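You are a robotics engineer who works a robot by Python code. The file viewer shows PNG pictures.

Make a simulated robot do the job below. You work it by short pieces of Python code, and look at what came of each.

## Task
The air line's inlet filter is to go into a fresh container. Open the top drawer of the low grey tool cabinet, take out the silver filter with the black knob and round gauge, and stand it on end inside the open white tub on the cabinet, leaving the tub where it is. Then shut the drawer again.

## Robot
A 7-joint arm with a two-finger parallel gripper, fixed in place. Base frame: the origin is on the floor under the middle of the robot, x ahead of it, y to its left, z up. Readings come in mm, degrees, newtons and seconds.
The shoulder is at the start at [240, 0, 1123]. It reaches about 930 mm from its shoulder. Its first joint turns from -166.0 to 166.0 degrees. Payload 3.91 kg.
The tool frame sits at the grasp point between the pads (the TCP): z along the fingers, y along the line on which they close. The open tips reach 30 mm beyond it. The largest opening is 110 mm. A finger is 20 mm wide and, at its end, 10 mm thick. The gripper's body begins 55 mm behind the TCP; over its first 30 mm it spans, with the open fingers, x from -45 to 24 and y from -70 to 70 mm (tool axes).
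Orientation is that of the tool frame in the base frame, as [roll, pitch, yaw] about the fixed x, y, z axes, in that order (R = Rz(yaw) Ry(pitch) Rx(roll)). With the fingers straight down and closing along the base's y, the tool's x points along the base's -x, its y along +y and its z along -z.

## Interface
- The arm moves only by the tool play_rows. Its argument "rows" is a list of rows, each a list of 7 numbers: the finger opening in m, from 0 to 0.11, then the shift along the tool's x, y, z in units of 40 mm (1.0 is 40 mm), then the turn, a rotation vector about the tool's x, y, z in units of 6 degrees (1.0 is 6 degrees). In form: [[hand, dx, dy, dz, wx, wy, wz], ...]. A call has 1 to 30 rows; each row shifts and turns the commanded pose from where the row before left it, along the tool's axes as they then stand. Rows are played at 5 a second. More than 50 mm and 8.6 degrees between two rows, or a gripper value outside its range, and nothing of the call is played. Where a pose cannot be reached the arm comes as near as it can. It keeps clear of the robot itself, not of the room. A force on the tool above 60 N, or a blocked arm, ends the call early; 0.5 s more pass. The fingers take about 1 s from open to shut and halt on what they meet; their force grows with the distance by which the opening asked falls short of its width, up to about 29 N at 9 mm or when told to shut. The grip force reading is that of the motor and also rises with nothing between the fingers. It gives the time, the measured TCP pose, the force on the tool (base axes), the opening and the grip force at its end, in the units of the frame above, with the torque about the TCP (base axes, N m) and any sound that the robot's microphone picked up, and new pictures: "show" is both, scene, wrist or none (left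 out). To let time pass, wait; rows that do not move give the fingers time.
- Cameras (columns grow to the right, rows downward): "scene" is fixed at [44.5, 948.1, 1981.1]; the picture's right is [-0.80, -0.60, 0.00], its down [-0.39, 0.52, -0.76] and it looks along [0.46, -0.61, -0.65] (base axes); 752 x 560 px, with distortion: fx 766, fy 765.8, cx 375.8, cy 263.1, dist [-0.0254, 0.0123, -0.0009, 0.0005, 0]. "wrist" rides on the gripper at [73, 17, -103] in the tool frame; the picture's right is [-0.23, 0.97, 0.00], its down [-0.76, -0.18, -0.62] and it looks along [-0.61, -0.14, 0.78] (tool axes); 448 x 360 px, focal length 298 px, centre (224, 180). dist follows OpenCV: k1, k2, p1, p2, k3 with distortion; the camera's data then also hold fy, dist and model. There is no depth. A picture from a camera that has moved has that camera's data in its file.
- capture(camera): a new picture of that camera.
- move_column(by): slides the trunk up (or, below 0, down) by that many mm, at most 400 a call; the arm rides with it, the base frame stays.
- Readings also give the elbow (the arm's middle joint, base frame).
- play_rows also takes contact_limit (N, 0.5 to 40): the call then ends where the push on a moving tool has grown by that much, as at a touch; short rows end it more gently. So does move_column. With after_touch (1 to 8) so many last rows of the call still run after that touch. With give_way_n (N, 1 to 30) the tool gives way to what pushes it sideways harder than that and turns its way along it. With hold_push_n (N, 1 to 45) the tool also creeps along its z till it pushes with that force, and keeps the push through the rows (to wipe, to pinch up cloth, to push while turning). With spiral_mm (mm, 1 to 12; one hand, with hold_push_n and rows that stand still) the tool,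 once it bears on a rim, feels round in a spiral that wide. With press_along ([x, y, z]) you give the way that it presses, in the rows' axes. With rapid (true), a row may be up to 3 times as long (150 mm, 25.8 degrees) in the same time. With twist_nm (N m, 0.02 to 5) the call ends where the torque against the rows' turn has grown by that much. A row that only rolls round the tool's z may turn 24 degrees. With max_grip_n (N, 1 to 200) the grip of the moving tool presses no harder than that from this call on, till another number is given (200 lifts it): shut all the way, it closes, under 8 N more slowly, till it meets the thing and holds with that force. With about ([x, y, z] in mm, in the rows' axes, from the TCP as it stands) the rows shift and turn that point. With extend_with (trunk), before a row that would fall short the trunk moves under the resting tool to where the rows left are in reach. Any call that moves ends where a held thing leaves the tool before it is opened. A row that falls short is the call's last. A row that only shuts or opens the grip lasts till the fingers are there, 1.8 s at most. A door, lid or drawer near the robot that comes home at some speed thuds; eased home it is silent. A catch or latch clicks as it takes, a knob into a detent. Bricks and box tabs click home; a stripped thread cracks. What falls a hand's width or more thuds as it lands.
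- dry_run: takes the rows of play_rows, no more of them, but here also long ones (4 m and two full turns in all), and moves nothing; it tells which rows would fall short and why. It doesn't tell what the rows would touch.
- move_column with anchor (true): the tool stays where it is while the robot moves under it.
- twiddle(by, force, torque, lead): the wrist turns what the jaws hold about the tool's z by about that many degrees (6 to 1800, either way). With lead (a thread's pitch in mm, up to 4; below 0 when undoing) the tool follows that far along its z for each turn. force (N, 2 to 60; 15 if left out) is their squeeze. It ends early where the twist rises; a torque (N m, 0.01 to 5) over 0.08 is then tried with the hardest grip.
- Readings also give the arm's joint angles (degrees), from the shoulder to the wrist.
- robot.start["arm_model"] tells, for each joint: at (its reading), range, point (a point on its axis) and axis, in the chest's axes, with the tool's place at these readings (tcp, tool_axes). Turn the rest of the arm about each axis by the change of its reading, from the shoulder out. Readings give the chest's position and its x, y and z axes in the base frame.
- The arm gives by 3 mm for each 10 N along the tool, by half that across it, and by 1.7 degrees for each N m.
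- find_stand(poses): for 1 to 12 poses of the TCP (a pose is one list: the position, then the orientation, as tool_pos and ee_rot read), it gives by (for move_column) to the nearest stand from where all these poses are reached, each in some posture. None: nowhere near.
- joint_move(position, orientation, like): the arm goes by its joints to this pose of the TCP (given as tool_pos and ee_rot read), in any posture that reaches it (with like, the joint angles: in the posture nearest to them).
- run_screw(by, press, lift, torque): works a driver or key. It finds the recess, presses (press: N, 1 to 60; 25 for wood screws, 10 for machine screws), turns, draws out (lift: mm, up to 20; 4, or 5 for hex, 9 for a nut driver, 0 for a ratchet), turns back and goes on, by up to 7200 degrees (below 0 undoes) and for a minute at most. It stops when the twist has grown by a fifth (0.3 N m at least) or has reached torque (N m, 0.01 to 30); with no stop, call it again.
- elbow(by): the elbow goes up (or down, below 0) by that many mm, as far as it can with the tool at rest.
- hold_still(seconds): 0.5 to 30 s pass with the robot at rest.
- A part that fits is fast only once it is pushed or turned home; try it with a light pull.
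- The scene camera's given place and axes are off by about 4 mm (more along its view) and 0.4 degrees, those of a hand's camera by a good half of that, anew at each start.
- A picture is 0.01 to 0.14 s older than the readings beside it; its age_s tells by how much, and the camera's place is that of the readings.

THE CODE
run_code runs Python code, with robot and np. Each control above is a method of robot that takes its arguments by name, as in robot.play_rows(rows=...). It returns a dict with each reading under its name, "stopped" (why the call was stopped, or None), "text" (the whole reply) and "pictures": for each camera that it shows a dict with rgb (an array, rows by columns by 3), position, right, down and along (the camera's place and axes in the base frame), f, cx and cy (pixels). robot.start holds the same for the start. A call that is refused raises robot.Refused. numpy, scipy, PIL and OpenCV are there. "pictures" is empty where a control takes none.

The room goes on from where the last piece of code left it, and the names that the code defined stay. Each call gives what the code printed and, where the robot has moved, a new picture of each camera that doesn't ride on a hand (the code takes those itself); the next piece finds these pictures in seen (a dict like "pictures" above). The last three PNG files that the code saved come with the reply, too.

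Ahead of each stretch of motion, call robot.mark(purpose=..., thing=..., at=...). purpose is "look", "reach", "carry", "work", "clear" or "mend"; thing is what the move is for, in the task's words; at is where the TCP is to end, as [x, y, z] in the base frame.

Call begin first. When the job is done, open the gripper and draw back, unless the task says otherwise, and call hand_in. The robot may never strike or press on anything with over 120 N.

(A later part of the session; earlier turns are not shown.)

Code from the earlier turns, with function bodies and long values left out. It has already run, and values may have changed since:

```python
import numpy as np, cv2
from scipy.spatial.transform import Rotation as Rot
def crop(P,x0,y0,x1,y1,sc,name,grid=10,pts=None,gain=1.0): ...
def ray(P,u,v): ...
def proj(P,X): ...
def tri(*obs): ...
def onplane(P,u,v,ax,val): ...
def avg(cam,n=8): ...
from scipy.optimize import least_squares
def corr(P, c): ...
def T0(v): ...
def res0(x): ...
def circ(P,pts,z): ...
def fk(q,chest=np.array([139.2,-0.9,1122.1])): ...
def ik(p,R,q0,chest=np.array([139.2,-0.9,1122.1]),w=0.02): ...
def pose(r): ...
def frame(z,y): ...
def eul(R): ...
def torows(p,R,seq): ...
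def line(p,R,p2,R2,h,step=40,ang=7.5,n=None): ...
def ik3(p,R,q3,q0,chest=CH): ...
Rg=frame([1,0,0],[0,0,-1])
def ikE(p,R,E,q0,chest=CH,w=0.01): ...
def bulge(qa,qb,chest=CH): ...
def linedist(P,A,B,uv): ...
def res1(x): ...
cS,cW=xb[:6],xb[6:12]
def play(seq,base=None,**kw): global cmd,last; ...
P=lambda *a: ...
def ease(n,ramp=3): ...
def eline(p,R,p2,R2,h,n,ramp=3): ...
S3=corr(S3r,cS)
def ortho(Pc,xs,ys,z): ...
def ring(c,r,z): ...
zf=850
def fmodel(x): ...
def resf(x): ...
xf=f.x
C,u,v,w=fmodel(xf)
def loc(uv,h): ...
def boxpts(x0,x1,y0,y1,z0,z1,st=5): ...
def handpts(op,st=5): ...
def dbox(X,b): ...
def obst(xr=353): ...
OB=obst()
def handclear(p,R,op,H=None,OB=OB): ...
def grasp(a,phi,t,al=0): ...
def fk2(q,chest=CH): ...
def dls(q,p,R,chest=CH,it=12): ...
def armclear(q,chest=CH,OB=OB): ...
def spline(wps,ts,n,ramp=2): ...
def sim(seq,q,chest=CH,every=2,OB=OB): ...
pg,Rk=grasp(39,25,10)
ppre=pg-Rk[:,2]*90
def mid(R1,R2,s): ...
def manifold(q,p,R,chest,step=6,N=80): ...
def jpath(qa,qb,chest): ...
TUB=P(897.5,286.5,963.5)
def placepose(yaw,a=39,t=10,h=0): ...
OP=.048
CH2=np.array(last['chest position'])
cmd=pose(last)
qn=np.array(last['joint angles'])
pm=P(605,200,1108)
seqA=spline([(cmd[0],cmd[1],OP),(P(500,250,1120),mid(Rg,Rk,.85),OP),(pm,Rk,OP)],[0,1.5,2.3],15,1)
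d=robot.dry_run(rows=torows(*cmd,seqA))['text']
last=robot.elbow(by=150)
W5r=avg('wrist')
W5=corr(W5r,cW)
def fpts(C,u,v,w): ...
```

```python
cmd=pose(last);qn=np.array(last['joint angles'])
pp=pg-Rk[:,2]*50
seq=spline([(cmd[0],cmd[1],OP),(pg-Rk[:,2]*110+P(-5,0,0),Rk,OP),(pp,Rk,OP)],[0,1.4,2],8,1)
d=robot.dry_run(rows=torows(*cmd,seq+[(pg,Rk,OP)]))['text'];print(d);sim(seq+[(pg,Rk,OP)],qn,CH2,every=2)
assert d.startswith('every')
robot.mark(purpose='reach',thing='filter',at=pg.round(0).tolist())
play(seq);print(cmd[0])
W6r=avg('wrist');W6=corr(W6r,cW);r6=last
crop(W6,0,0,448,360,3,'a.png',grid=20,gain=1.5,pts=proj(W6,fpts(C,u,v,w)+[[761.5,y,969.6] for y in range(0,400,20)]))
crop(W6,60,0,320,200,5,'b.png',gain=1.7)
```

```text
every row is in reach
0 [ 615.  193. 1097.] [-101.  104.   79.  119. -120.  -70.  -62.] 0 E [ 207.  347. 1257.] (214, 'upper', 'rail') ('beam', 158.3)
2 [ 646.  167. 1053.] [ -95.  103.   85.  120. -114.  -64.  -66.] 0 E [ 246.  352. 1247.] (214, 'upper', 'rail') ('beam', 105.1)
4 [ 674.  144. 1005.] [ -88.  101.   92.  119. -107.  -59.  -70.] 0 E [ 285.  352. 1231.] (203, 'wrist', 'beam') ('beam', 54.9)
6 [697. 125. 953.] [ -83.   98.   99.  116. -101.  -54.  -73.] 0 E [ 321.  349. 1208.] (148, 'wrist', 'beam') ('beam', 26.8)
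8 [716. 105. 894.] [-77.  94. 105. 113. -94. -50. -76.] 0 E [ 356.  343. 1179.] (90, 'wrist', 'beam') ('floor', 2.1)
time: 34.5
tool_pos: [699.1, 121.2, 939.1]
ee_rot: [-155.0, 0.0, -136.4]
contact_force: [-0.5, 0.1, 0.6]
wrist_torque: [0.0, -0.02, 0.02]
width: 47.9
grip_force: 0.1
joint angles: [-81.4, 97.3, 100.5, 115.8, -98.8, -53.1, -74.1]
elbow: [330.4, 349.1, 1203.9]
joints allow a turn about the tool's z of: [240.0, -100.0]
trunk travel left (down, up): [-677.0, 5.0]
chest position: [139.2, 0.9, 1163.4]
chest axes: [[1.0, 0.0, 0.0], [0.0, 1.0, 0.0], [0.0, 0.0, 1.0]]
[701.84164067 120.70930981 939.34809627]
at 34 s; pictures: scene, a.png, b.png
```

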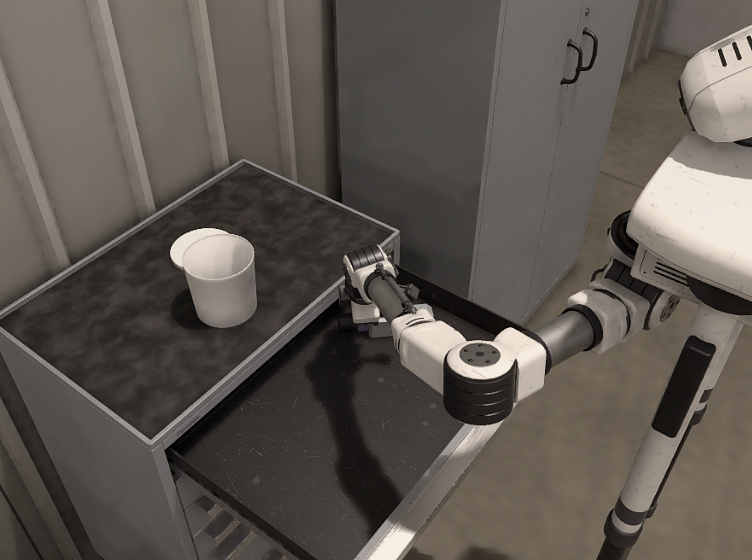

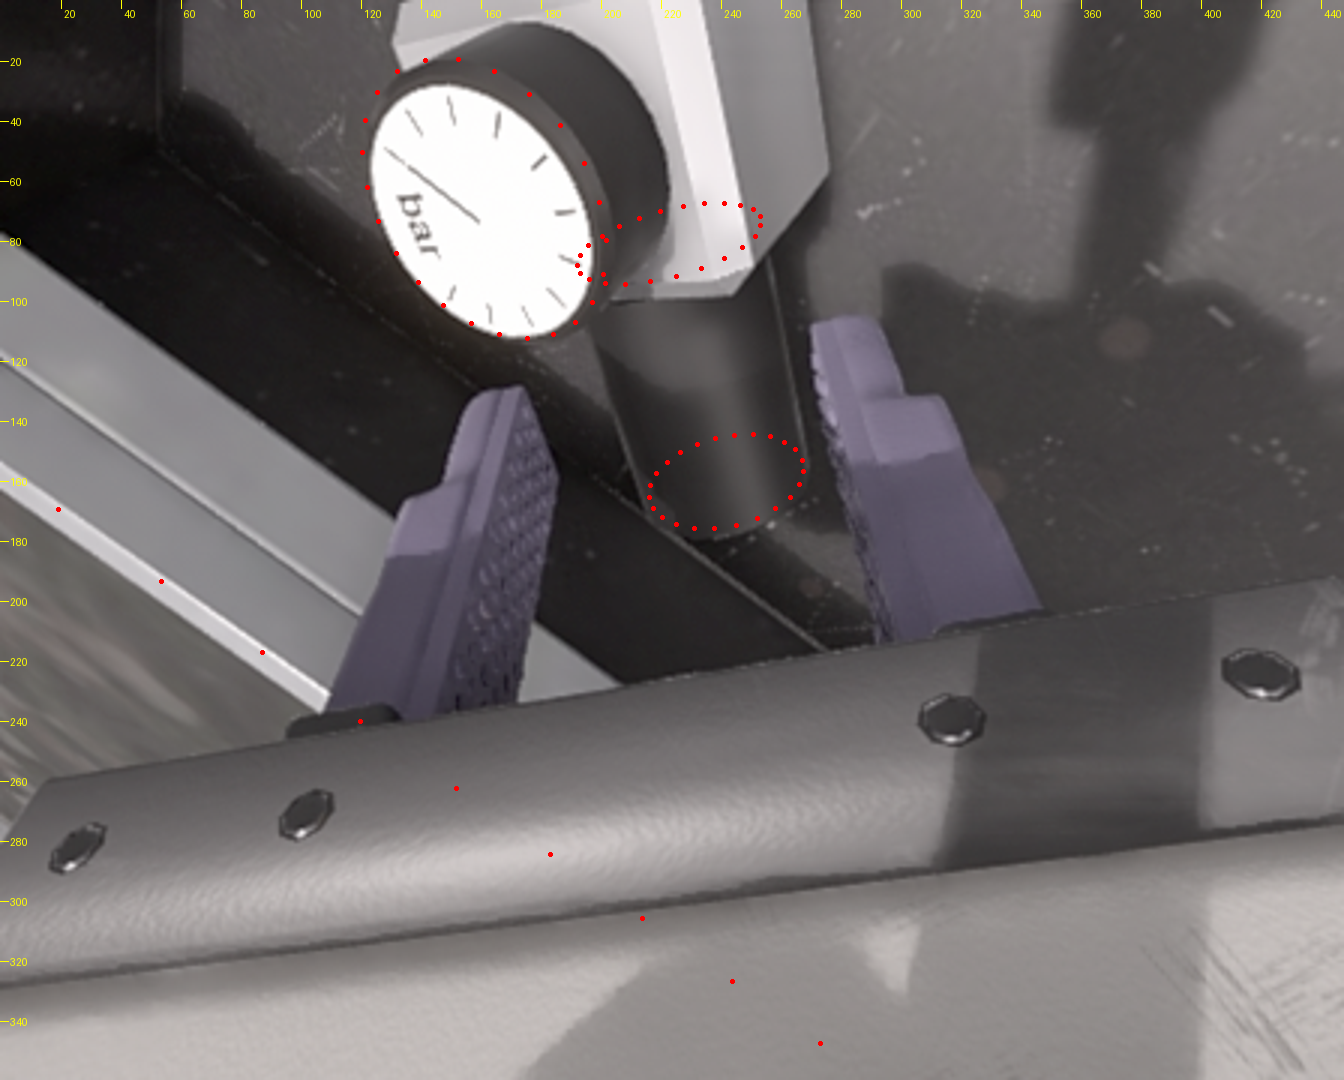

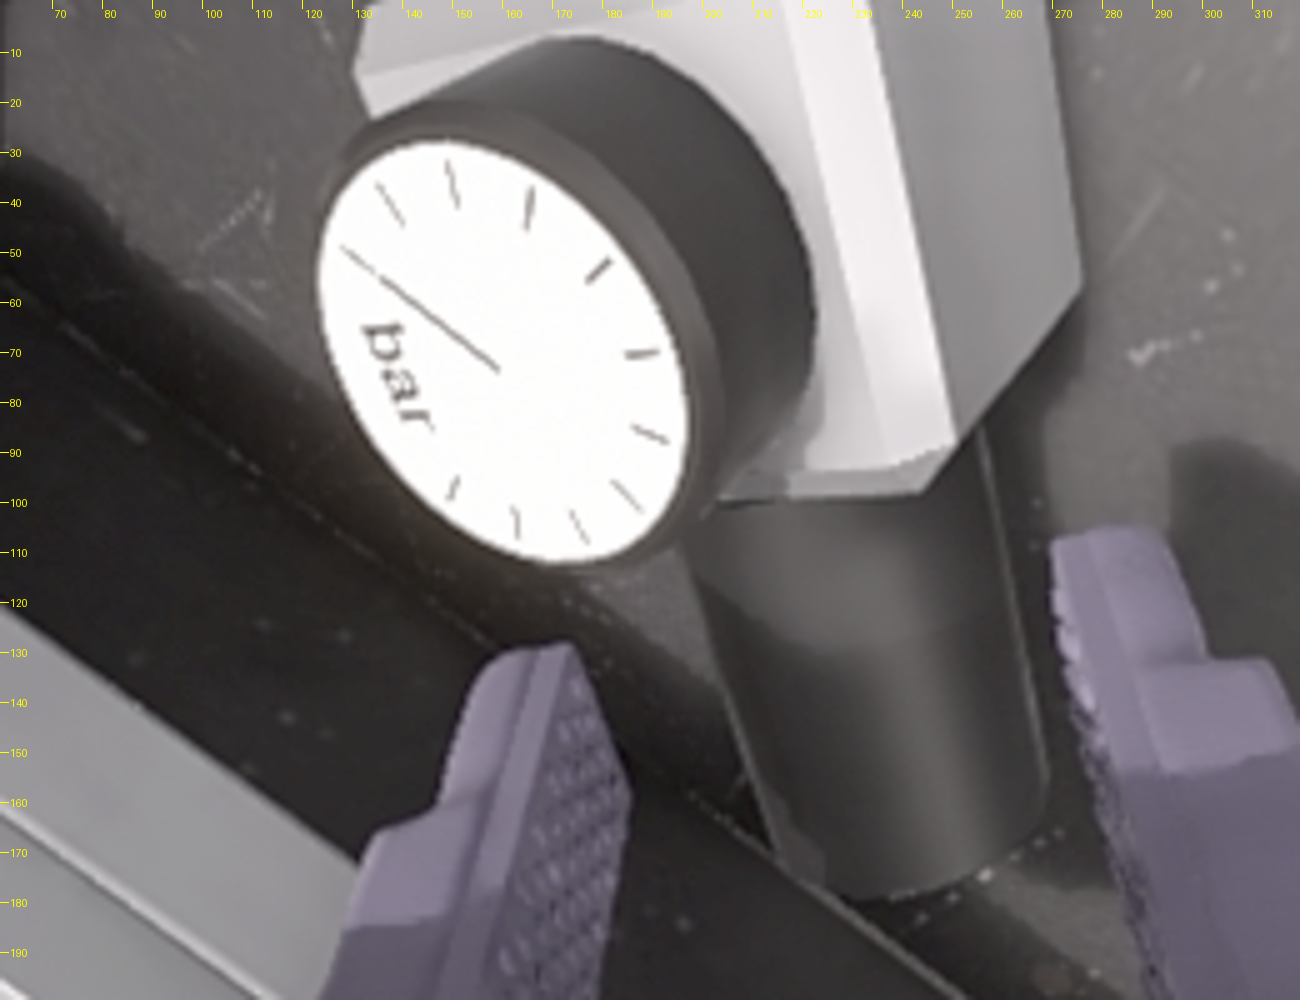

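```python
print('gauge',tri((W6,159.4,73.8),(W5,161.3,28.5),(S3,380,301.5)))
print('floor',tri((W6,374,112.5),(W5,268.8,54.8),(S3,354.4,360.8)),tri((W6,374,112.5),(W5,268.8,54.8)),tri((W5,252.3,87),(S3,333.6,351.7)))
print('corner',tri((W6,276,57),(W5,219.3,27),(S3,371.3,337)),tri((W6,250.3,88),(S3,370.7,322.7)))
def axd(Pc,uv,C,u):
    o,d=ray(Pc,*uv);n=np.cross(d,u);return abs((C-o)@n)/np.linalg.norm(n)
def resf2(x):
    global zf
    zf=x[8];cx,cy,yaw,L,Wd,H,c,hg=x[:8];C,u,v,w=fmodel(x[:8]);T=lambda a,b,d:C+a*u+b*v+d*w
    r=list(resf(x[:8])/0.7)
    for Pc,X,uv in((W6,T(0,0,hg),(159.4,73.8)),(W5,T(0,0,hg),(161.3,28.5)),(W6,T(L/2-c,Wd/2,H/2-c),(250.3,88)),(W6,T(L/2-c,Wd/2,-H/2+c),(276,57)),(W5,T(L/2-c,Wd/2,-H/2+c),(219.3,27)),(W6,T(L/2,Wd/2-c,H/2-c),(243.5,98)),(W6,T(L/2-c,Wd/2-c,H/2),(236,92.7)),(W6,T(-L/2+c,-Wd/2+c,H/2),(130.5,15))):
        r+=list((proj(Pc,X)[0]-uv)/1.0)
    for uv in((197,112),(205,141),(213,166),(256.5,87),(264,126),(269,153)):r.append((axd(W6,uv,C,u)-x[9])/.6)
    return np.array(r)
f=least_squares(resf2,np.r_[xf,850,18.5]);xf2=f.x;print(xf2.round(1),f.fun.round(1),np.sqrt(np.diag(np.linalg.inv(f.jac.T@f.jac))).round(2))
zf=xf2[8];C,u,v,w=fmodel(xf2[:8]);print(C)
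print('cab edge',[onplane(W6,*uv,2,969.6) for uv in((0,153),(60,195),(108,229.5))],'beam',[onplane(W6,*uv,0,761.5) for uv in((0,77),(130,172))])
OB['floor']=(386,900,-50,552,837,zf)
for a,phi,t in((40,25,10),(40,24,11),(40,23,11),(40,25,11)):
    pq,Rq=grasp(a,phi,t);print(a,phi,t,pq.round(1),handclear(pq,Rq,48))
```

```text
gauge (array([693.3,  73.9, 927.3]), [0.5, 0.3, 0.3])
floor (array([681.9, 173.4, 850.3]), [1.1, 0.5, 1.2]) (array([683.4, 173.9, 848.6]), [0.5, 0.5]) (array([727.6, 180.3, 852. ]), [0.5, 0.5])
corner (array([690.1, 108. , 857.1]), [0.9, 0.8, 1.0]) (array([691.4, 107.2, 896.4]), [0.6, 0.6])
[695.4  72.6  44.   52.7  56.1  53.1   5.3  48.9 849.8  19.8] [-0.1 -0.8 -0.8 -0.3 -0.9  0.2 -1.1  0.1 -0.  -0.9 -0.7 -0.6 -1.2 -0.4 -0.7 -0.3 -0.9 -0.2 -0.9 -0.  -0.3 -0.9 -1.6 -1.3  0.  -0.7 -0.8  0.2  0.6
 -0.2  0.6 -1.4 -0.5 -0.7 -0.3  0.1  1.1  0.5  1.1 -1.2 -1.2  0.3  0.6 -0.2  0.2  0.3] [0.63 0.38 0.33 0.88 0.74 0.86 0.36 0.69 1.09 0.27]
[695.3862331   72.55414713 876.32587921]
cab edge [array([758.2,  29.5, 969.6]), array([758.2,  63.8, 969.6]), array([759.1,  92.4, 969.6])] beam [array([761.5,  -8.8, 933.3]), array([761.5,  79.6, 933.6])]
40 25 10 [718.3 106.4 894.5] {'tips': ('floor', 3.1), 'fing': ('beam', 17.0), 'body': ('beam', 5.1), 'cam': ('beam', 107.6), 'wrist': ('beam', 47.2)}
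40 24 11 [718.8 105.9 893.7] {'tips': ('floor', 2.7), 'fing': ('beam', 16.5), 'body': ('beam', 3.1), 'cam': ('beam', 106.1), 'wrist': ('beam', 45.7)}
40 23 11 [719.  105.7 893.8] {'tips': ('floor', 3.1), 'fing': ('beam', 16.1), 'body': ('beam', 2.0), 'cam': ('beam', 104.9), 'wrist': ('beam', 45.3)}
40 25 11 [718.6 106.1 893.5] {'tips': ('floor', 2.2), 'fing': ('beam', 17.0), 'body': ('beam', 4.3), 'cam': ('beam', 107.2), 'wrist': ('beam', 46.2)}
at 34 s; pictures: none, as the robot has not moved
```

```python
pg,Rk=grasp(41,27,10);print(pg,handclear(pg,Rk,48))
cmd=pose(last)
seq=line(cmd[0],cmd[1],pg-Rk[:,2]*30,Rk,OP,n=2);seq+=line(seq[-1][0],Rk,pg,Rk,OP,n=4)
robot.mark(purpose='reach',thing='filter',at=pg.round(0).tolist())
play(seq,contact_limit=6)
W7r=avg('wrist',4);W7=corr(W7r,cW);r7=last
crop(W7,0,0,448,360,3,'a.png',grid=20,gain=1.5,pts=proj(W7,fpts(C,u,v,w)))
```

```text
[718.54187957 107.5864035  894.14600969] {'tips': ('floor', 2.2), 'fing': ('beam', 17.4), 'body': ('beam', 6.9), 'cam': ('floor', 106.4), 'wrist': ('beam', 47.8)}
time: 37.0
tool_pos: [719.9, 107.3, 895.4]
ee_rot: [-153.1, 0.3, -136.2]
contact_force: [-0.7, -0.7, -0.2]
wrist_torque: [0.01, 0.01, 0.01]
width: 47.9
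grip_force: 0.0
joint angles: [-77.6, 93.1, 104.9, 112.8, -93.4, -48.8, -75.8]
elbow: [349.0, 344.0, 1171.6]
joints allow a turn about the tool's z of: [240.0, -130.0]
trunk travel left (down, up): [-677.0, 5.0]
chest position: [140.1, 0.2, 1161.5]
chest axes: [[1.0, 0.0, 0.0], [0.0, 1.0, 0.0], [0.0, 0.0, 1.0]]
at 37 s; pictures: scene, a.png
```

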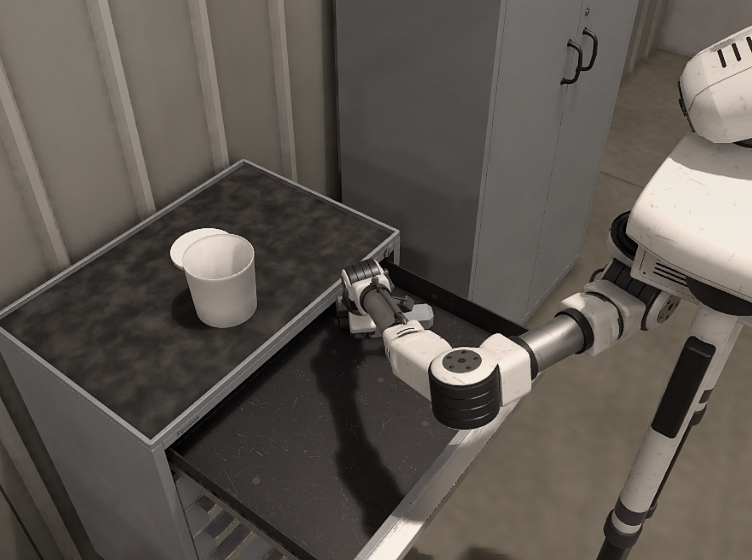

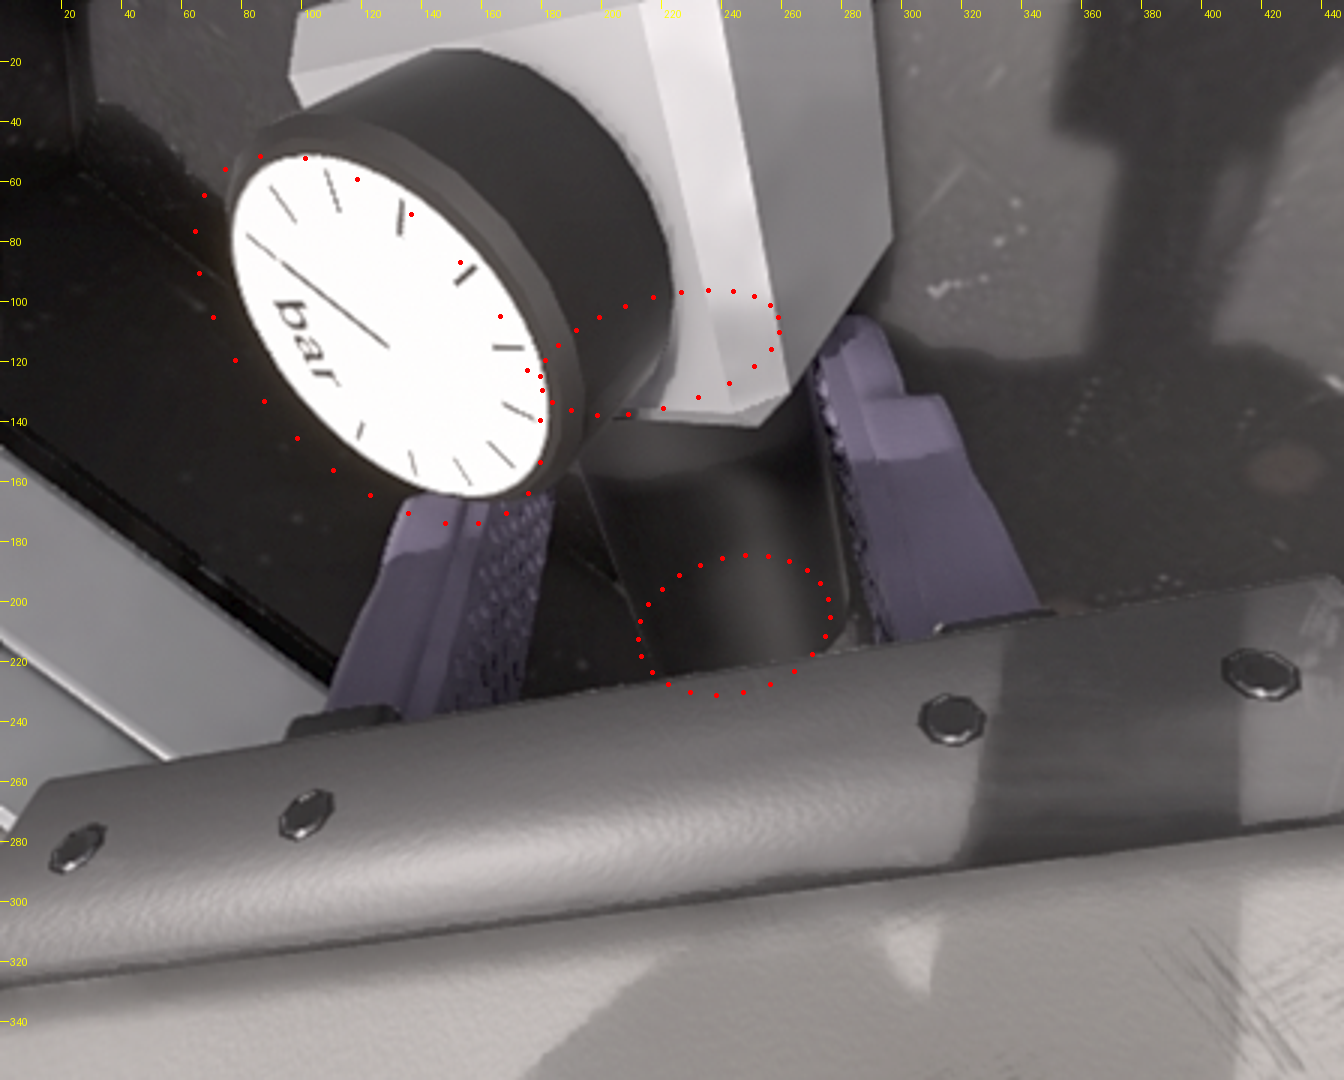

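```python
def bodypts(dim):
    L,Wd,H,c,hg=dim
    return np.array([(0,0,hg),(L/2-c,Wd/2,H/2-c),(L/2-c,Wd/2,-H/2+c),(L/2,Wd/2-c,H/2-c),(L/2-c,Wd/2-c,H/2),(-L/2+c,-Wd/2+c,H/2)])
o6=[(159.4,73.8),(250.3,88),(276,57),(243.5,98),(236,92.7),(130.5,15)]
o7=[(128.8,115.3),(263,129),(296.7,79),(252.5,141.7),(244,137.3),(95.5,25.5)]
def resf3(x):
    global zf
    zf=x[8];C,u,v,w=fmodel(x[:8]);F=np.stack([u,v,w],1);X=C+bodypts(x[3:8])@F.T;cw=cW+x[10:16]
    r=list(resf(x[:8])/1.0)
    A5,A6,A7=corr(W5r,cw),corr(W6r,cw),corr(W7r,cw)
    r+=list((proj(A6,X)-o6).ravel())+list((proj(A7,X)-o7).ravel()/1.3)+list((proj(A5,X[[0,2]])-[(161.3,28.5),(219.3,27)]).ravel())
    for uv in((197,112),(205,141),(213,166),(256.5,87),(264,126),(269,153)):r.append((axd(A6,uv,C,u)-x[9])/.6)
    for uv in((194,160),(207,193),(273,135),(281.5,195)):r.append((axd(A7,uv,C,u)-x[9])/.6)
    return np.r_[r,x[10:13]/.15,x[13:16]/.8]
f=least_squares(resf3,np.r_[xf2,np.zeros(6)]);xf3=f.x;print(xf3.round(1),f.fun.round(1))
zf=xf3[8];C,u,v,w=fmodel(xf3[:8]);p7,R7=pose(r7);print(C,'body centre in tool',(R7.T@(C-p7)).round(1),'axis in tool',(R7.T@u).round(3))
```

```text
[697.5  69.6  44.6  55.1  58.6  54.1   5.6  50.2 843.8  20.5   0.2   0.2   0.2  -1.9  -0.9  -0.6] [-0.3  0.6  0.1  0.7 -0.8  1.3 -0.1  1.  -0.2  0.3  0.1  0.2 -1.4 -0.  -0.4  0.  -1.   1.   0.1  0.8  0.7  0.1 -0.6 -0.6  1.4 -1.4  2.5 -1.3  1.3
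 -1.5  1.5 -0.6  2.8 -0.4  1.5 -1.4 -0.8  0.5 -1.9  0.9 -2.2  0.9 -2.2  0.3 -2.3  0.5 -0.8  1.2 -1.2  1.4 -0.2  0.4 -0.4  1.4  2.  -1.1 -1.  -1.2
 -1.7 -2.2  2.8  1.4  1.3  1.6  1.4 -2.4 -1.1 -0.7]
[697.47358146  69.56365684 870.87646782] body centre in tool [42.4  0.5 27. ] axis in tool [-1.     0.014 -0.001]
at 37 s; pictures: none, as the robot has not moved
```

```python
def toolcam(Pr,r):
    p,R=pose(r);Q=corr(Pr,cW);Q['position']=R.T@(Q['position']-p)
    for k in('right','down','along'):Q[k]=R.T@Q[k]
    return Q
TC7=toolcam(W7r,r7);p6,R6=pose(r6)
F0=R7.T@np.stack([u,v,w],1)
def resf4(x):
    global zf
    zf=850.;r=list(resf(x[:8])/0.4)
    for pz,ob,sil in((x[9:15],o6,((197,112),(205,141),(213,166),(256.5,87),(264,126),(269,153))),(x[15:21],o7,((194,160),(207,193),(273,135),(281.5,195)))):
        F=Rot.from_rotvec(np.radians(pz[3:])).as_matrix()@F0;X=pz[:3]+bodypts(x[3:8])@F.T
        r+=list((proj(TC7,X)-ob).ravel()/.7)+[(axd(TC7,uv,pz[:3],F[:,0])-x[8])/.5 for uv in sil]
    return np.array(r)
f=least_squares(resf4,np.r_[xf,19.5,40,0,70,0,0,0,42,0,22,0,0,0]);xf4=f.x;print(xf4.round(1),f.fun.round(1),np.sqrt(np.diag(np.linalg.inv(f.jac.T@f.jac))).round(1))
print(p6+R6@xf4[9:12],p7+R7@xf4[15:18])
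```

```text
[693.9  72.4  43.5  52.7  55.8  52.2   5.2  48.6  19.6  37.7   0.7  70.4   2.   -0.9  -0.4  42.6   3.2  20.5   0.5  -0.5  -0.2] [ 0.8 -0.4 -0.1  0.9 -0.5  0.5 -0.6  0.8  1.1 -0.6  0.2  0.2 -0.4  0.4  0.4  0.6 -0.5 -0.2 -0.3  0.6 -0.3 -0.8 -1.4 -0.4 -0.9 -0.5  0.4 -0.3 -0.3
 -0.5 -0.6  0.4  1.2  0.7  0.8  0.  -1.6  0.5  1.1  0.5  0.4  0.1  0.1 -0.1  0.4  0.7 -0.3 -0.2 -0.2 -0.2 -0.2 -0.1  0.2 -0.2  0.  -0.4  0.7 -1.2] [0.4 0.5 0.4 0.6 0.7 0.7 0.2 0.5 0.3 0.4 0.3 1.7 0.6 0.6 0.3 0.3 0.2 1.1 0.6 0.6 0.3]
[691.8828569   74.06479121 874.98005243] [693.68191398  73.25144086 875.46433429]
at 37 s; pictures: none, as the robot has not moved
```

```python
robot.mark(purpose='reach',thing='filter',at=pg.round(0).tolist())
pc=cmd[0]+Rk@P(1,2,1)
play([(pc,Rk,0)]*5)
W8r=avg('wrist',3);r8=last
assert 34<last['width']<42
robot.mark(purpose='carry',thing='filter',at=[878,280,1110])
play([(pc+d,Rk,0) for d in (P(-1,1,4),P(-5,3,11),P(-12,6,19),P(-19,9,27),P(-23,11,32))])
W9r=avg('wrist',3);r9=last
crop(np.concatenate([W8r['rgb'],W9r['rgb']],1),0,0,896,360,2,'a.png',grid=20,gain=1.5)
```

```text
time: 38.1
tool_pos: [718.6, 107.0, 893.0]
ee_rot: [-152.9, 0.3, -136.2]
contact_force: [-0.3, 0.0, 3.1]
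mean force: [0.28, -0.15, 2.63]
wrist_torque: [0.03, 0.03, 0.0]
width: 39.6
grip_force: 28.9
joint angles: [-77.8, 92.9, 105.0, 112.9, -93.1, -48.6, -75.8]
elbow: [352.4, 346.0, 1172.6]
joints allow a turn about the tool's z of: [240.0, -130.0]
trunk travel left (down, up): [-677.0, 5.0]
chest position: [139.9, 0.1, 1161.6]
chest axes: [[1.0, 0.0, 0.0002], [0.0, 1.0, 0.0001], [-0.0002, -0.0001, 1.0]]
time: 39.6
tool_pos: [696.1, 118.4, 923.4]
ee_rot: [-153.3, 0.1, -136.1]
contact_force: [-0.3, 0.0, -3.6]
wrist_torque: [0.19, -0.15, -0.01]
width: 39.6
grip_force: 29.3
joint angles: [-82.4, 96.1, 102.0, 116.9, -97.1, -50.6, -74.5]
elbow: [321.3, 351.2, 1191.3]
joints allow a turn about the tool's z of: [240.0, -100.0]
trunk travel left (down, up): [-677.0, 5.0]
chest position: [141.0, -0.4, 1159.7]
chest axes: [[1.0, 0.0, -0.0002], [0.0, 1.0, -0.0001], [0.0002, 0.0001, 1.0]]
at 40 s; pictures: scene, a.png
```

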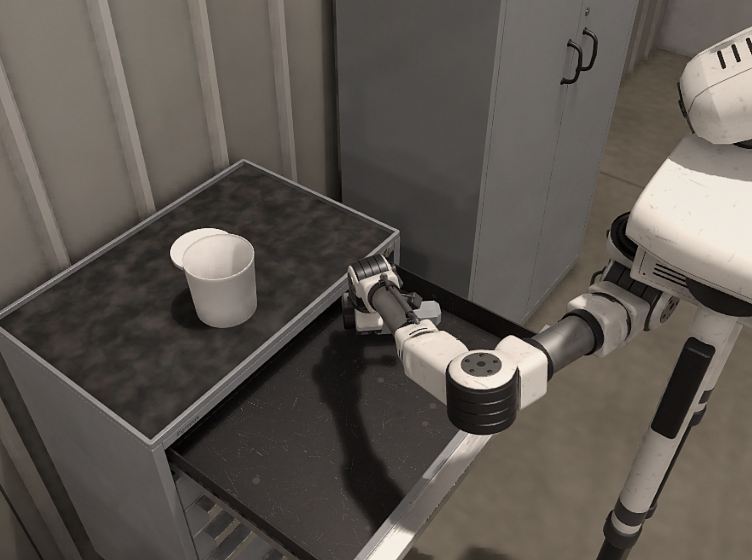

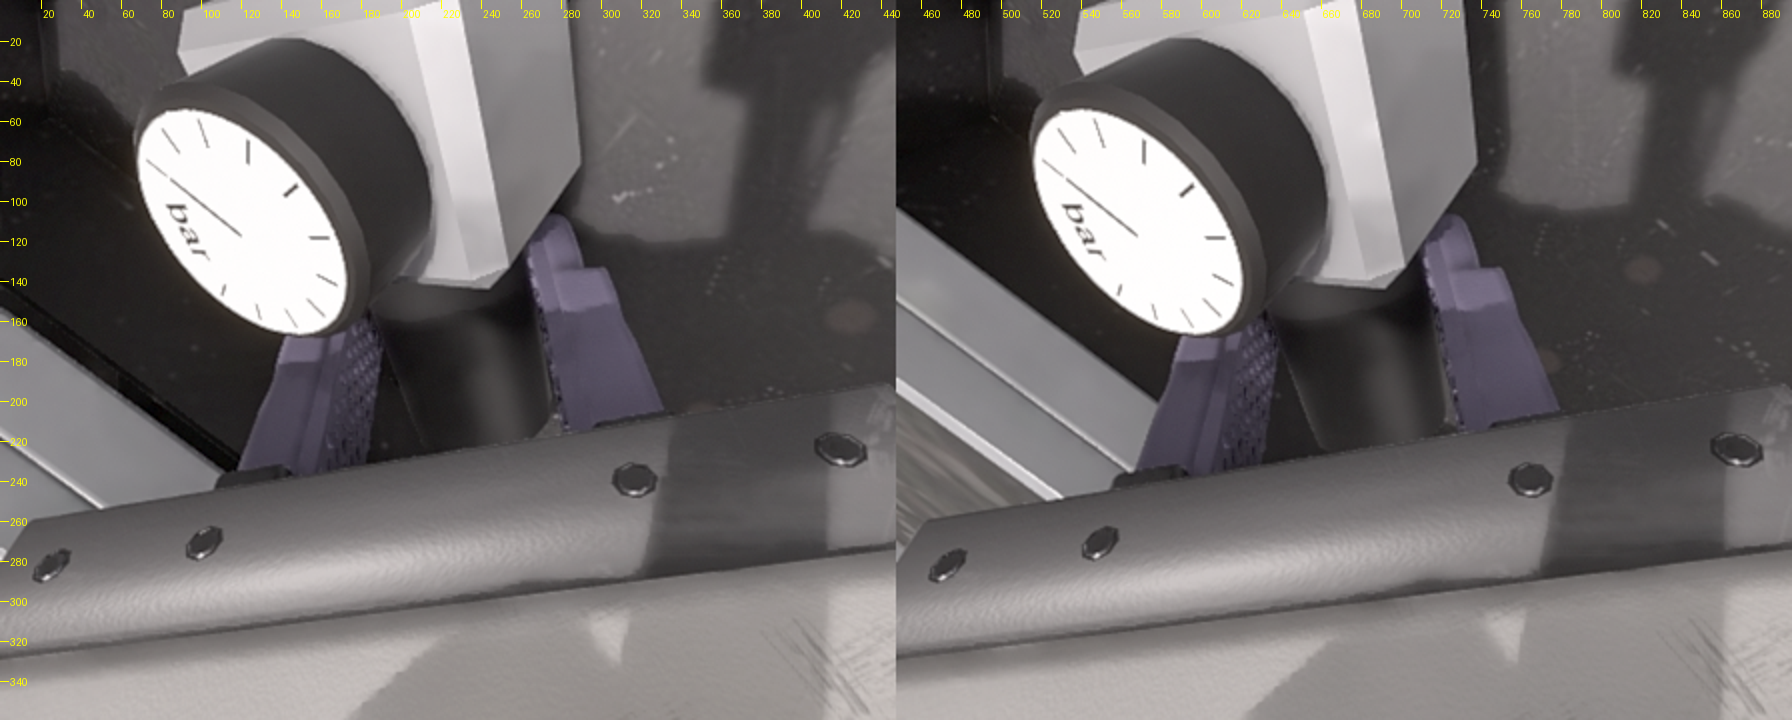

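```python
crop(W9r,60,0,320,200,5,'b.png',gain=1.7)
tt=np.linspace(0,2*np.pi,16,endpoint=False)
Cin=P(42.3,0,20);Fin=F0.copy()
FP=[Cin+Fin@P(a,r*np.cos(t),r*np.sin(t)) for a,r in((85,20),(55,20),(26,36),(-26,36),(-60,27),(-95,27),(-106,19)) for t in tt]+[Cin+Fin@P(21*np.cos(t),21*np.sin(t),49) for t in tt]
H10=handpts(40,12);H10['filter']=np.array(FP)
OB['tub']=(833,962,222,351,960,1085)
qn=np.array(last['joint angles'])
def placepose(yaw,h=0):
    z=P(np.cos(np.radians(yaw)),np.sin(np.radians(yaw)),0);R=frame(z,np.cross(P(0,0,1),z))
    return TUB+P(0,0,147.3+h)-15*z+5*R[:,1],R
for yaw in (15,30,45):
    pa,Rp=placepose(yaw,148)
    wps=[(cmd[0],Rk,0),(P(680,135,1010),mid(Rk,Rp,.25),0),(P(715,190,1170),mid(Rk,Rp,.8),0),(P(795,240,1262),Rp,0),(pa,Rp,0)]
    seq=spline(wps,[0,1,2.8,4,5],22,2);dn=line(pa,Rp,placepose(yaw)[0],Rp,0,n=5)
    print(yaw,Rp[:,0],robot.dry_run(rows=torows(*cmd,seq+dn))['text'],np.abs(np.array(torows(*cmd,seq))).max(0).round(2));sim(seq+dn,qn,CH2,every=2)
```

```text
15 [ 0.  0. -1.] every row is in reach [0.   0.66 0.23 0.93 0.02 0.84 0.45]
0 [692. 120. 931.] [-84.  97. 102. 119. -95. -50. -76.] 0 E [ 315.  352. 1199.] (138, 'wrist', 'beam') ('beam', 24.0)
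2 [684. 126. 966.] [-87. 102.  99. 125. -88. -47. -82.] 0 E [ 293.  351. 1232.] (181, 'wrist', 'beam') ('beam', 25.4)
4 [ 680.  134. 1008.] [-91. 107.  95. 131. -78. -46. -88.] 0 E [ 271.  346. 1262.] (214, 'upper', 'rail') ('beam', 37.2)
6 [ 682.  144. 1046.] [-94. 109.  91. 135. -67. -47. -93.] 0 E [ 253.  342. 1279.] (214, 'upper', 'rail') ('beam', 57.1)
8 [ 688.  156. 1082.] [-96. 110.  88. 138. -56. -49. -97.] 0 E [ 240.  340. 1285.] (214, 'upper', 'rail') ('beam', 70.7)
10 [ 697.  169. 1118.] [-97. 109.  86. 139. -45. -51. -98.] 0 E [ 232.  340. 1283.] (214, 'upper', 'rail') ('beam', 76.6)
12 [ 709.  183. 1154.] [-98. 108.  84. 139. -34. -53. -99.] 0 E [ 228.  343. 1277.] (214, 'upper', 'rail') ('beam', 63.4)
14 [ 726.  200. 1194.] [-98. 107.  83. 136. -24. -52. -97.] 0 E [ 230.  344. 1272.] (214, 'upper', 'rail') ('tub', 74.0)
16 [ 759.  220. 1240.] [-95. 108.  82. 129. -19. -50. -96.] 0 E [ 246.  344. 1275.] (214, 'upper', 'rail') ('tub', 39.2)
18 [ 814.  251. 1262.] [-88. 106.  84. 117. -14. -44. -94.] 0 E [ 285.  344. 1265.] (214, 'upper', 'rail') ('tub', 28.8)
20 [ 870.  282. 1260.] [-81. 105.  87. 104. -14. -38. -92.] 0 E [ 327.  337. 1259.] (175, 'wrist', 'tub') ('tub', 26.3)
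22 [ 882.  287. 1229.] [-80. 101.  89. 102.  -9. -38. -93.] 0 E [ 338.  341. 1232.] (146, 'wrist', 'tub') ('tub', -4.4)
24 [ 882.  287. 1170.] [-80.  94.  92. 103.  -0. -39. -94.] 0 E [ 340.  347. 1183.] (110, 'wrist', 'tub') ('tub', -54.4)
26 [ 882.  287. 1111.] [-79.  86.  94. 103.   9. -39. -95.] 0 E [ 340.  346. 1133.] (90, 'wrist', 'tub') ('tub', -48.2)
30 [ 0.  0. -1.] every row is in reach [0.   0.66 0.11 0.96 0.11 0.89 0.33]
0 [692. 120. 931.] [-83.  97. 102. 119. -95. -50. -76.] 0 E [ 315.  352. 1200.] (138, 'wrist', 'beam') ('beam', 24.1)
2 [684. 126. 966.] [-86. 103.  99. 126. -87. -48. -84.] 0 E [ 298.  349. 1238.] (181, 'wrist', 'beam') ('beam', 25.9)
4 [ 680.  134. 1007.] [-89. 109.  95. 131. -77. -49. -93.] 0 E [ 281.  341. 1274.] (214, 'upper', 'rail') ('beam', 37.8)
6 [ 682.  144. 1045.] [ -91.  113.   92.  135.  -66.  -52. -101.] 0 E [ 271.  333. 1299.] (214, 'upper', 'rail') ('beam', 56.3)
8 [ 688.  156. 1081.] [ -92.  115.   89.  138.  -56.  -56. -106.] 0 E [ 266.  327. 1315.] (214, 'upper', 'rail') ('beam', 68.5)
10 [ 697.  168. 1117.] [ -92.  117.   87.  139.  -46.  -61. -109.] 0 E [ 265.  321. 1326.] (214, 'upper', 'rail') ('beam', 73.9)
12 [ 709.  183. 1153.] [ -92.  118.   87.  139.  -37.  -65. -111.] 0 E [ 267.  317. 1334.] (214, 'upper', 'rail') ('beam', 61.0)
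14 [ 726.  199. 1193.] [ -91.  120.   88.  136.  -28.  -68. -111.] 0 E [ 272.  312. 1342.] (214, 'upper', 'rail') ('beam', 73.8)
16 [ 758.  219. 1239.] [ -88.  121.   88.  129.  -23.  -67. -109.] 0 E [ 285.  305. 1351.] (214, 'upper', 'rail') ('tub', 40.3)
18 [ 813.  250. 1262.] [ -82.  120.   93.  118.  -17.  -63. -108.] 0 E [ 320.  304. 1341.] (212, 'wrist', 'tub') ('tub', 28.9)
20 [ 870.  278. 1260.] [ -75.  117.   97.  105.  -17.  -57. -105.] 0 E [ 360.  301. 1324.] (167, 'wrist', 'tub') ('tub', 26.3)
22 [ 882.  283. 1229.] [ -73.  114.   99.  103.  -13.  -57. -107.] 0 E [ 373.  306. 1302.] (136, 'wrist', 'tub') ('tub', -4.4)
24 [ 882.  283. 1170.] [ -71.  108.  104.  104.   -5.  -60. -110.] 0 E [ 383.  316. 1266.] (98, 'wrist', 'tub') ('tub', -54.2)
26 [ 882.  283. 1111.] [ -70.  102.  108.  104.    3.  -62. -113.] 0 E [ 393.  321. 1229.] (75, 'wrist', 'tub') ('tub', -48.0)
45 [ 0.  0. -1.] every row is in reach [0.   0.66 0.34 0.91 0.23 0.93 0.21]
0 [692. 120. 931.] [-83.  97. 102. 119. -95. -50. -77.] 0 E [ 316.  352. 1201.] (138, 'wrist', 'beam') ('beam', 24.3)
2 [684. 126. 966.] [-85. 104.  99. 126. -87. -49. -87.] 0 E [ 303.  347. 1243.] (180, 'wrist', 'beam') ('beam', 26.4)
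4 [ 680.  134. 1007.] [-87. 111.  96. 131. -77. -51. -98.] 0 E [ 293.  336. 1285.] (214, 'upper', 'rail') ('beam', 38.5)
6 [ 682.  144. 1045.] [ -88.  116.   92.  135.  -68.  -56. -107.] 0 E [ 289.  323. 1316.] (214, 'upper', 'rail') ('beam', 56.1)
8 [ 688.  155. 1081.] [ -87.  120.   90.  137.  -60.  -62. -113.] 0 E [ 292.  310. 1341.] (214, 'upper', 'rail') ('beam', 67.3)
10 [ 697.  168. 1116.] [ -85.  124.   90.  137.  -52.  -69. -118.] 0 E [ 299.  295. 1362.] (214, 'upper', 'rail') ('beam', 71.8)
12 [ 708.  182. 1152.] [ -83.  124.   90.  136.  -44.  -77. -118.] 0 E [ 310.  292. 1363.] (214, 'upper', 'rail') ('beam', 59.8)
14 [ 725.  199. 1191.] [ -81.  124.   91.  134.  -37.  -83. -116.] 0 E [ 320.  290. 1363.] (214, 'upper', 'rail') ('beam', 72.4)
16 [ 756.  219. 1238.] [ -79.  124.   91.  126.  -31.  -85. -111.] 0 E [ 334.  286. 1362.] (214, 'upper', 'rail') ('tub', 42.6)
18 [ 812.  249. 1262.] [ -72.  123.   96.  114.  -25.  -81. -108.] 0 E [ 366.  280. 1353.] (207, 'wrist', 'tub') ('tub', 29.0)
20 [ 871.  275. 1260.] [ -66.  119.  100.  101.  -24.  -75. -105.] 0 E [ 403.  274. 1332.] (163, 'wrist', 'tub') ('tub', 26.3)
22 [ 883.  279. 1229.] [ -64.  116.  103.   99.  -20.  -75. -107.] 0 E [ 417.  277. 1314.] (131, 'wrist', 'tub') ('tub', -4.4)
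24 [ 883.  279. 1170.] [ -62.  111.  108.  100.  -14.  -77. -111.] 0 E [ 429.  284. 1283.] (92, 'wrist', 'tub') ('tub', -53.7)
26 [ 883.  279. 1111.] [ -60.  106.  112.  100.   -9.  -79. -115.] 0 E [ 442.  287. 1250.] (69, 'wrist', 'tub') ('tub', -47.6)
at 40 s; pictures: scene, b.png
```

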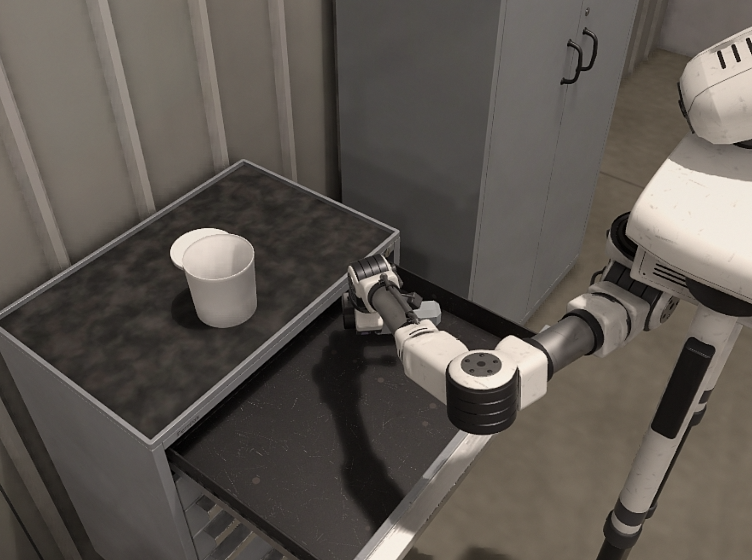

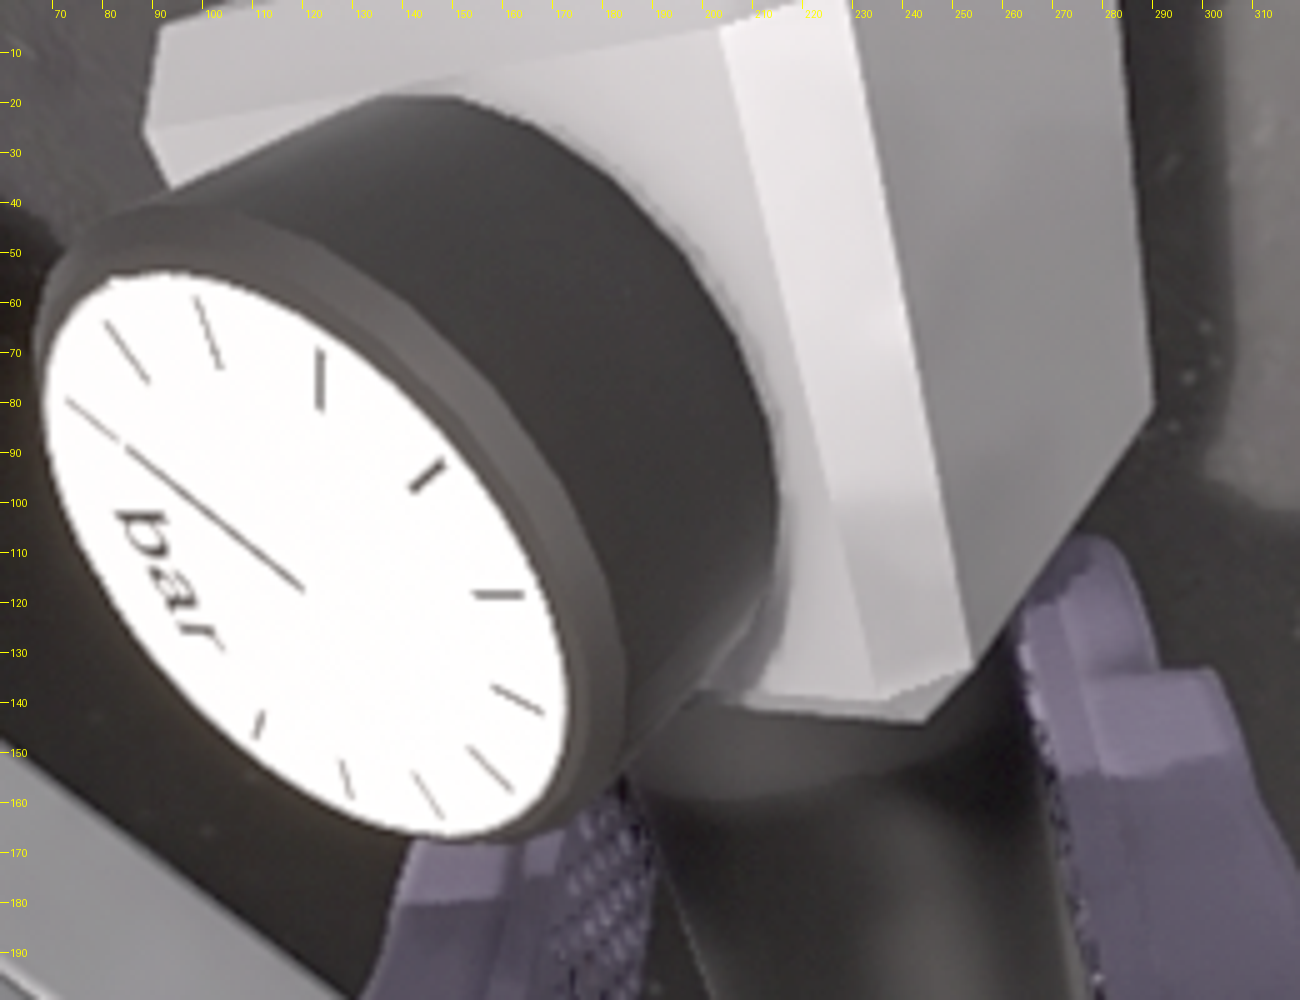

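```python
YAW=13
pa,Rp=placepose(YAW,145)
wps=[(cmd[0],Rk,0),(P(680,135,1010),mid(Rk,Rp,.25),0),(P(715,190,1170),mid(Rk,Rp,.8),0),(P(795,240,1262),Rp,0),(pa,Rp,0)]
seq=spline(wps,[0,1,2.8,4,5],26,3)
d=robot.dry_run(rows=torows(*cmd,seq))['text'];print(d);assert d.startswith('every')
robot.mark(purpose='carry',thing='filter',at=placepose(YAW)[0].round(0).tolist())
play(seq);print(pa,eul(Rp))
W10r=avg('wrist',4);r10=last;S10=corr(avg('scene'),cS)
p,R=pose(last);Fw=R@Fin
crop(S10,150,110,310,340,5,'a.png',gain=1.3,pts=proj(S10,fpts(p+R@Cin,*Fw.T)))
crop(S10,160,110,260,260,8,'c.png',gain=1.3)
crop(np.concatenate([W9r['rgb'],W10r['rgb']],1),0,0,896,360,2,'b.png',grid=20,gain=1.3)
```

```text
every row is in reach
time: 45.2
tool_pos: [884.3, 287.8, 1255.3]
ee_rot: [-176.4, 89.6, -163.5]
contact_force: [0.2, 0.5, -3.3]
wrist_torque: [0.01, 0.05, -0.02]
width: 39.6
grip_force: 28.9
joint angles: [-80.0, 102.9, 86.9, 100.5, -14.8, -33.9, -88.4]
elbow: [334.5, 337.2, 1243.8]
joints allow a turn about the tool's z of: [30.0, -280.0]
trunk travel left (down, up): [-677.0, 5.0]
chest position: [140.7, -0.6, 1162.5]
chest axes: [[1.0, 0.0, -0.0004], [0.0, 1.0, -0.0002], [0.0004, 0.0002, 1.0]]
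solution.py:74: UserWarning: Gimbal lock detected. Setting third angle to zero since it is not possible to uniquely determine all angles.
[ 881.75969376  287.99758451 1255.8       ] [-13.0, 90.0, 0.0]
at 45 s; pictures: scene, a.png, c.png, b.png
```

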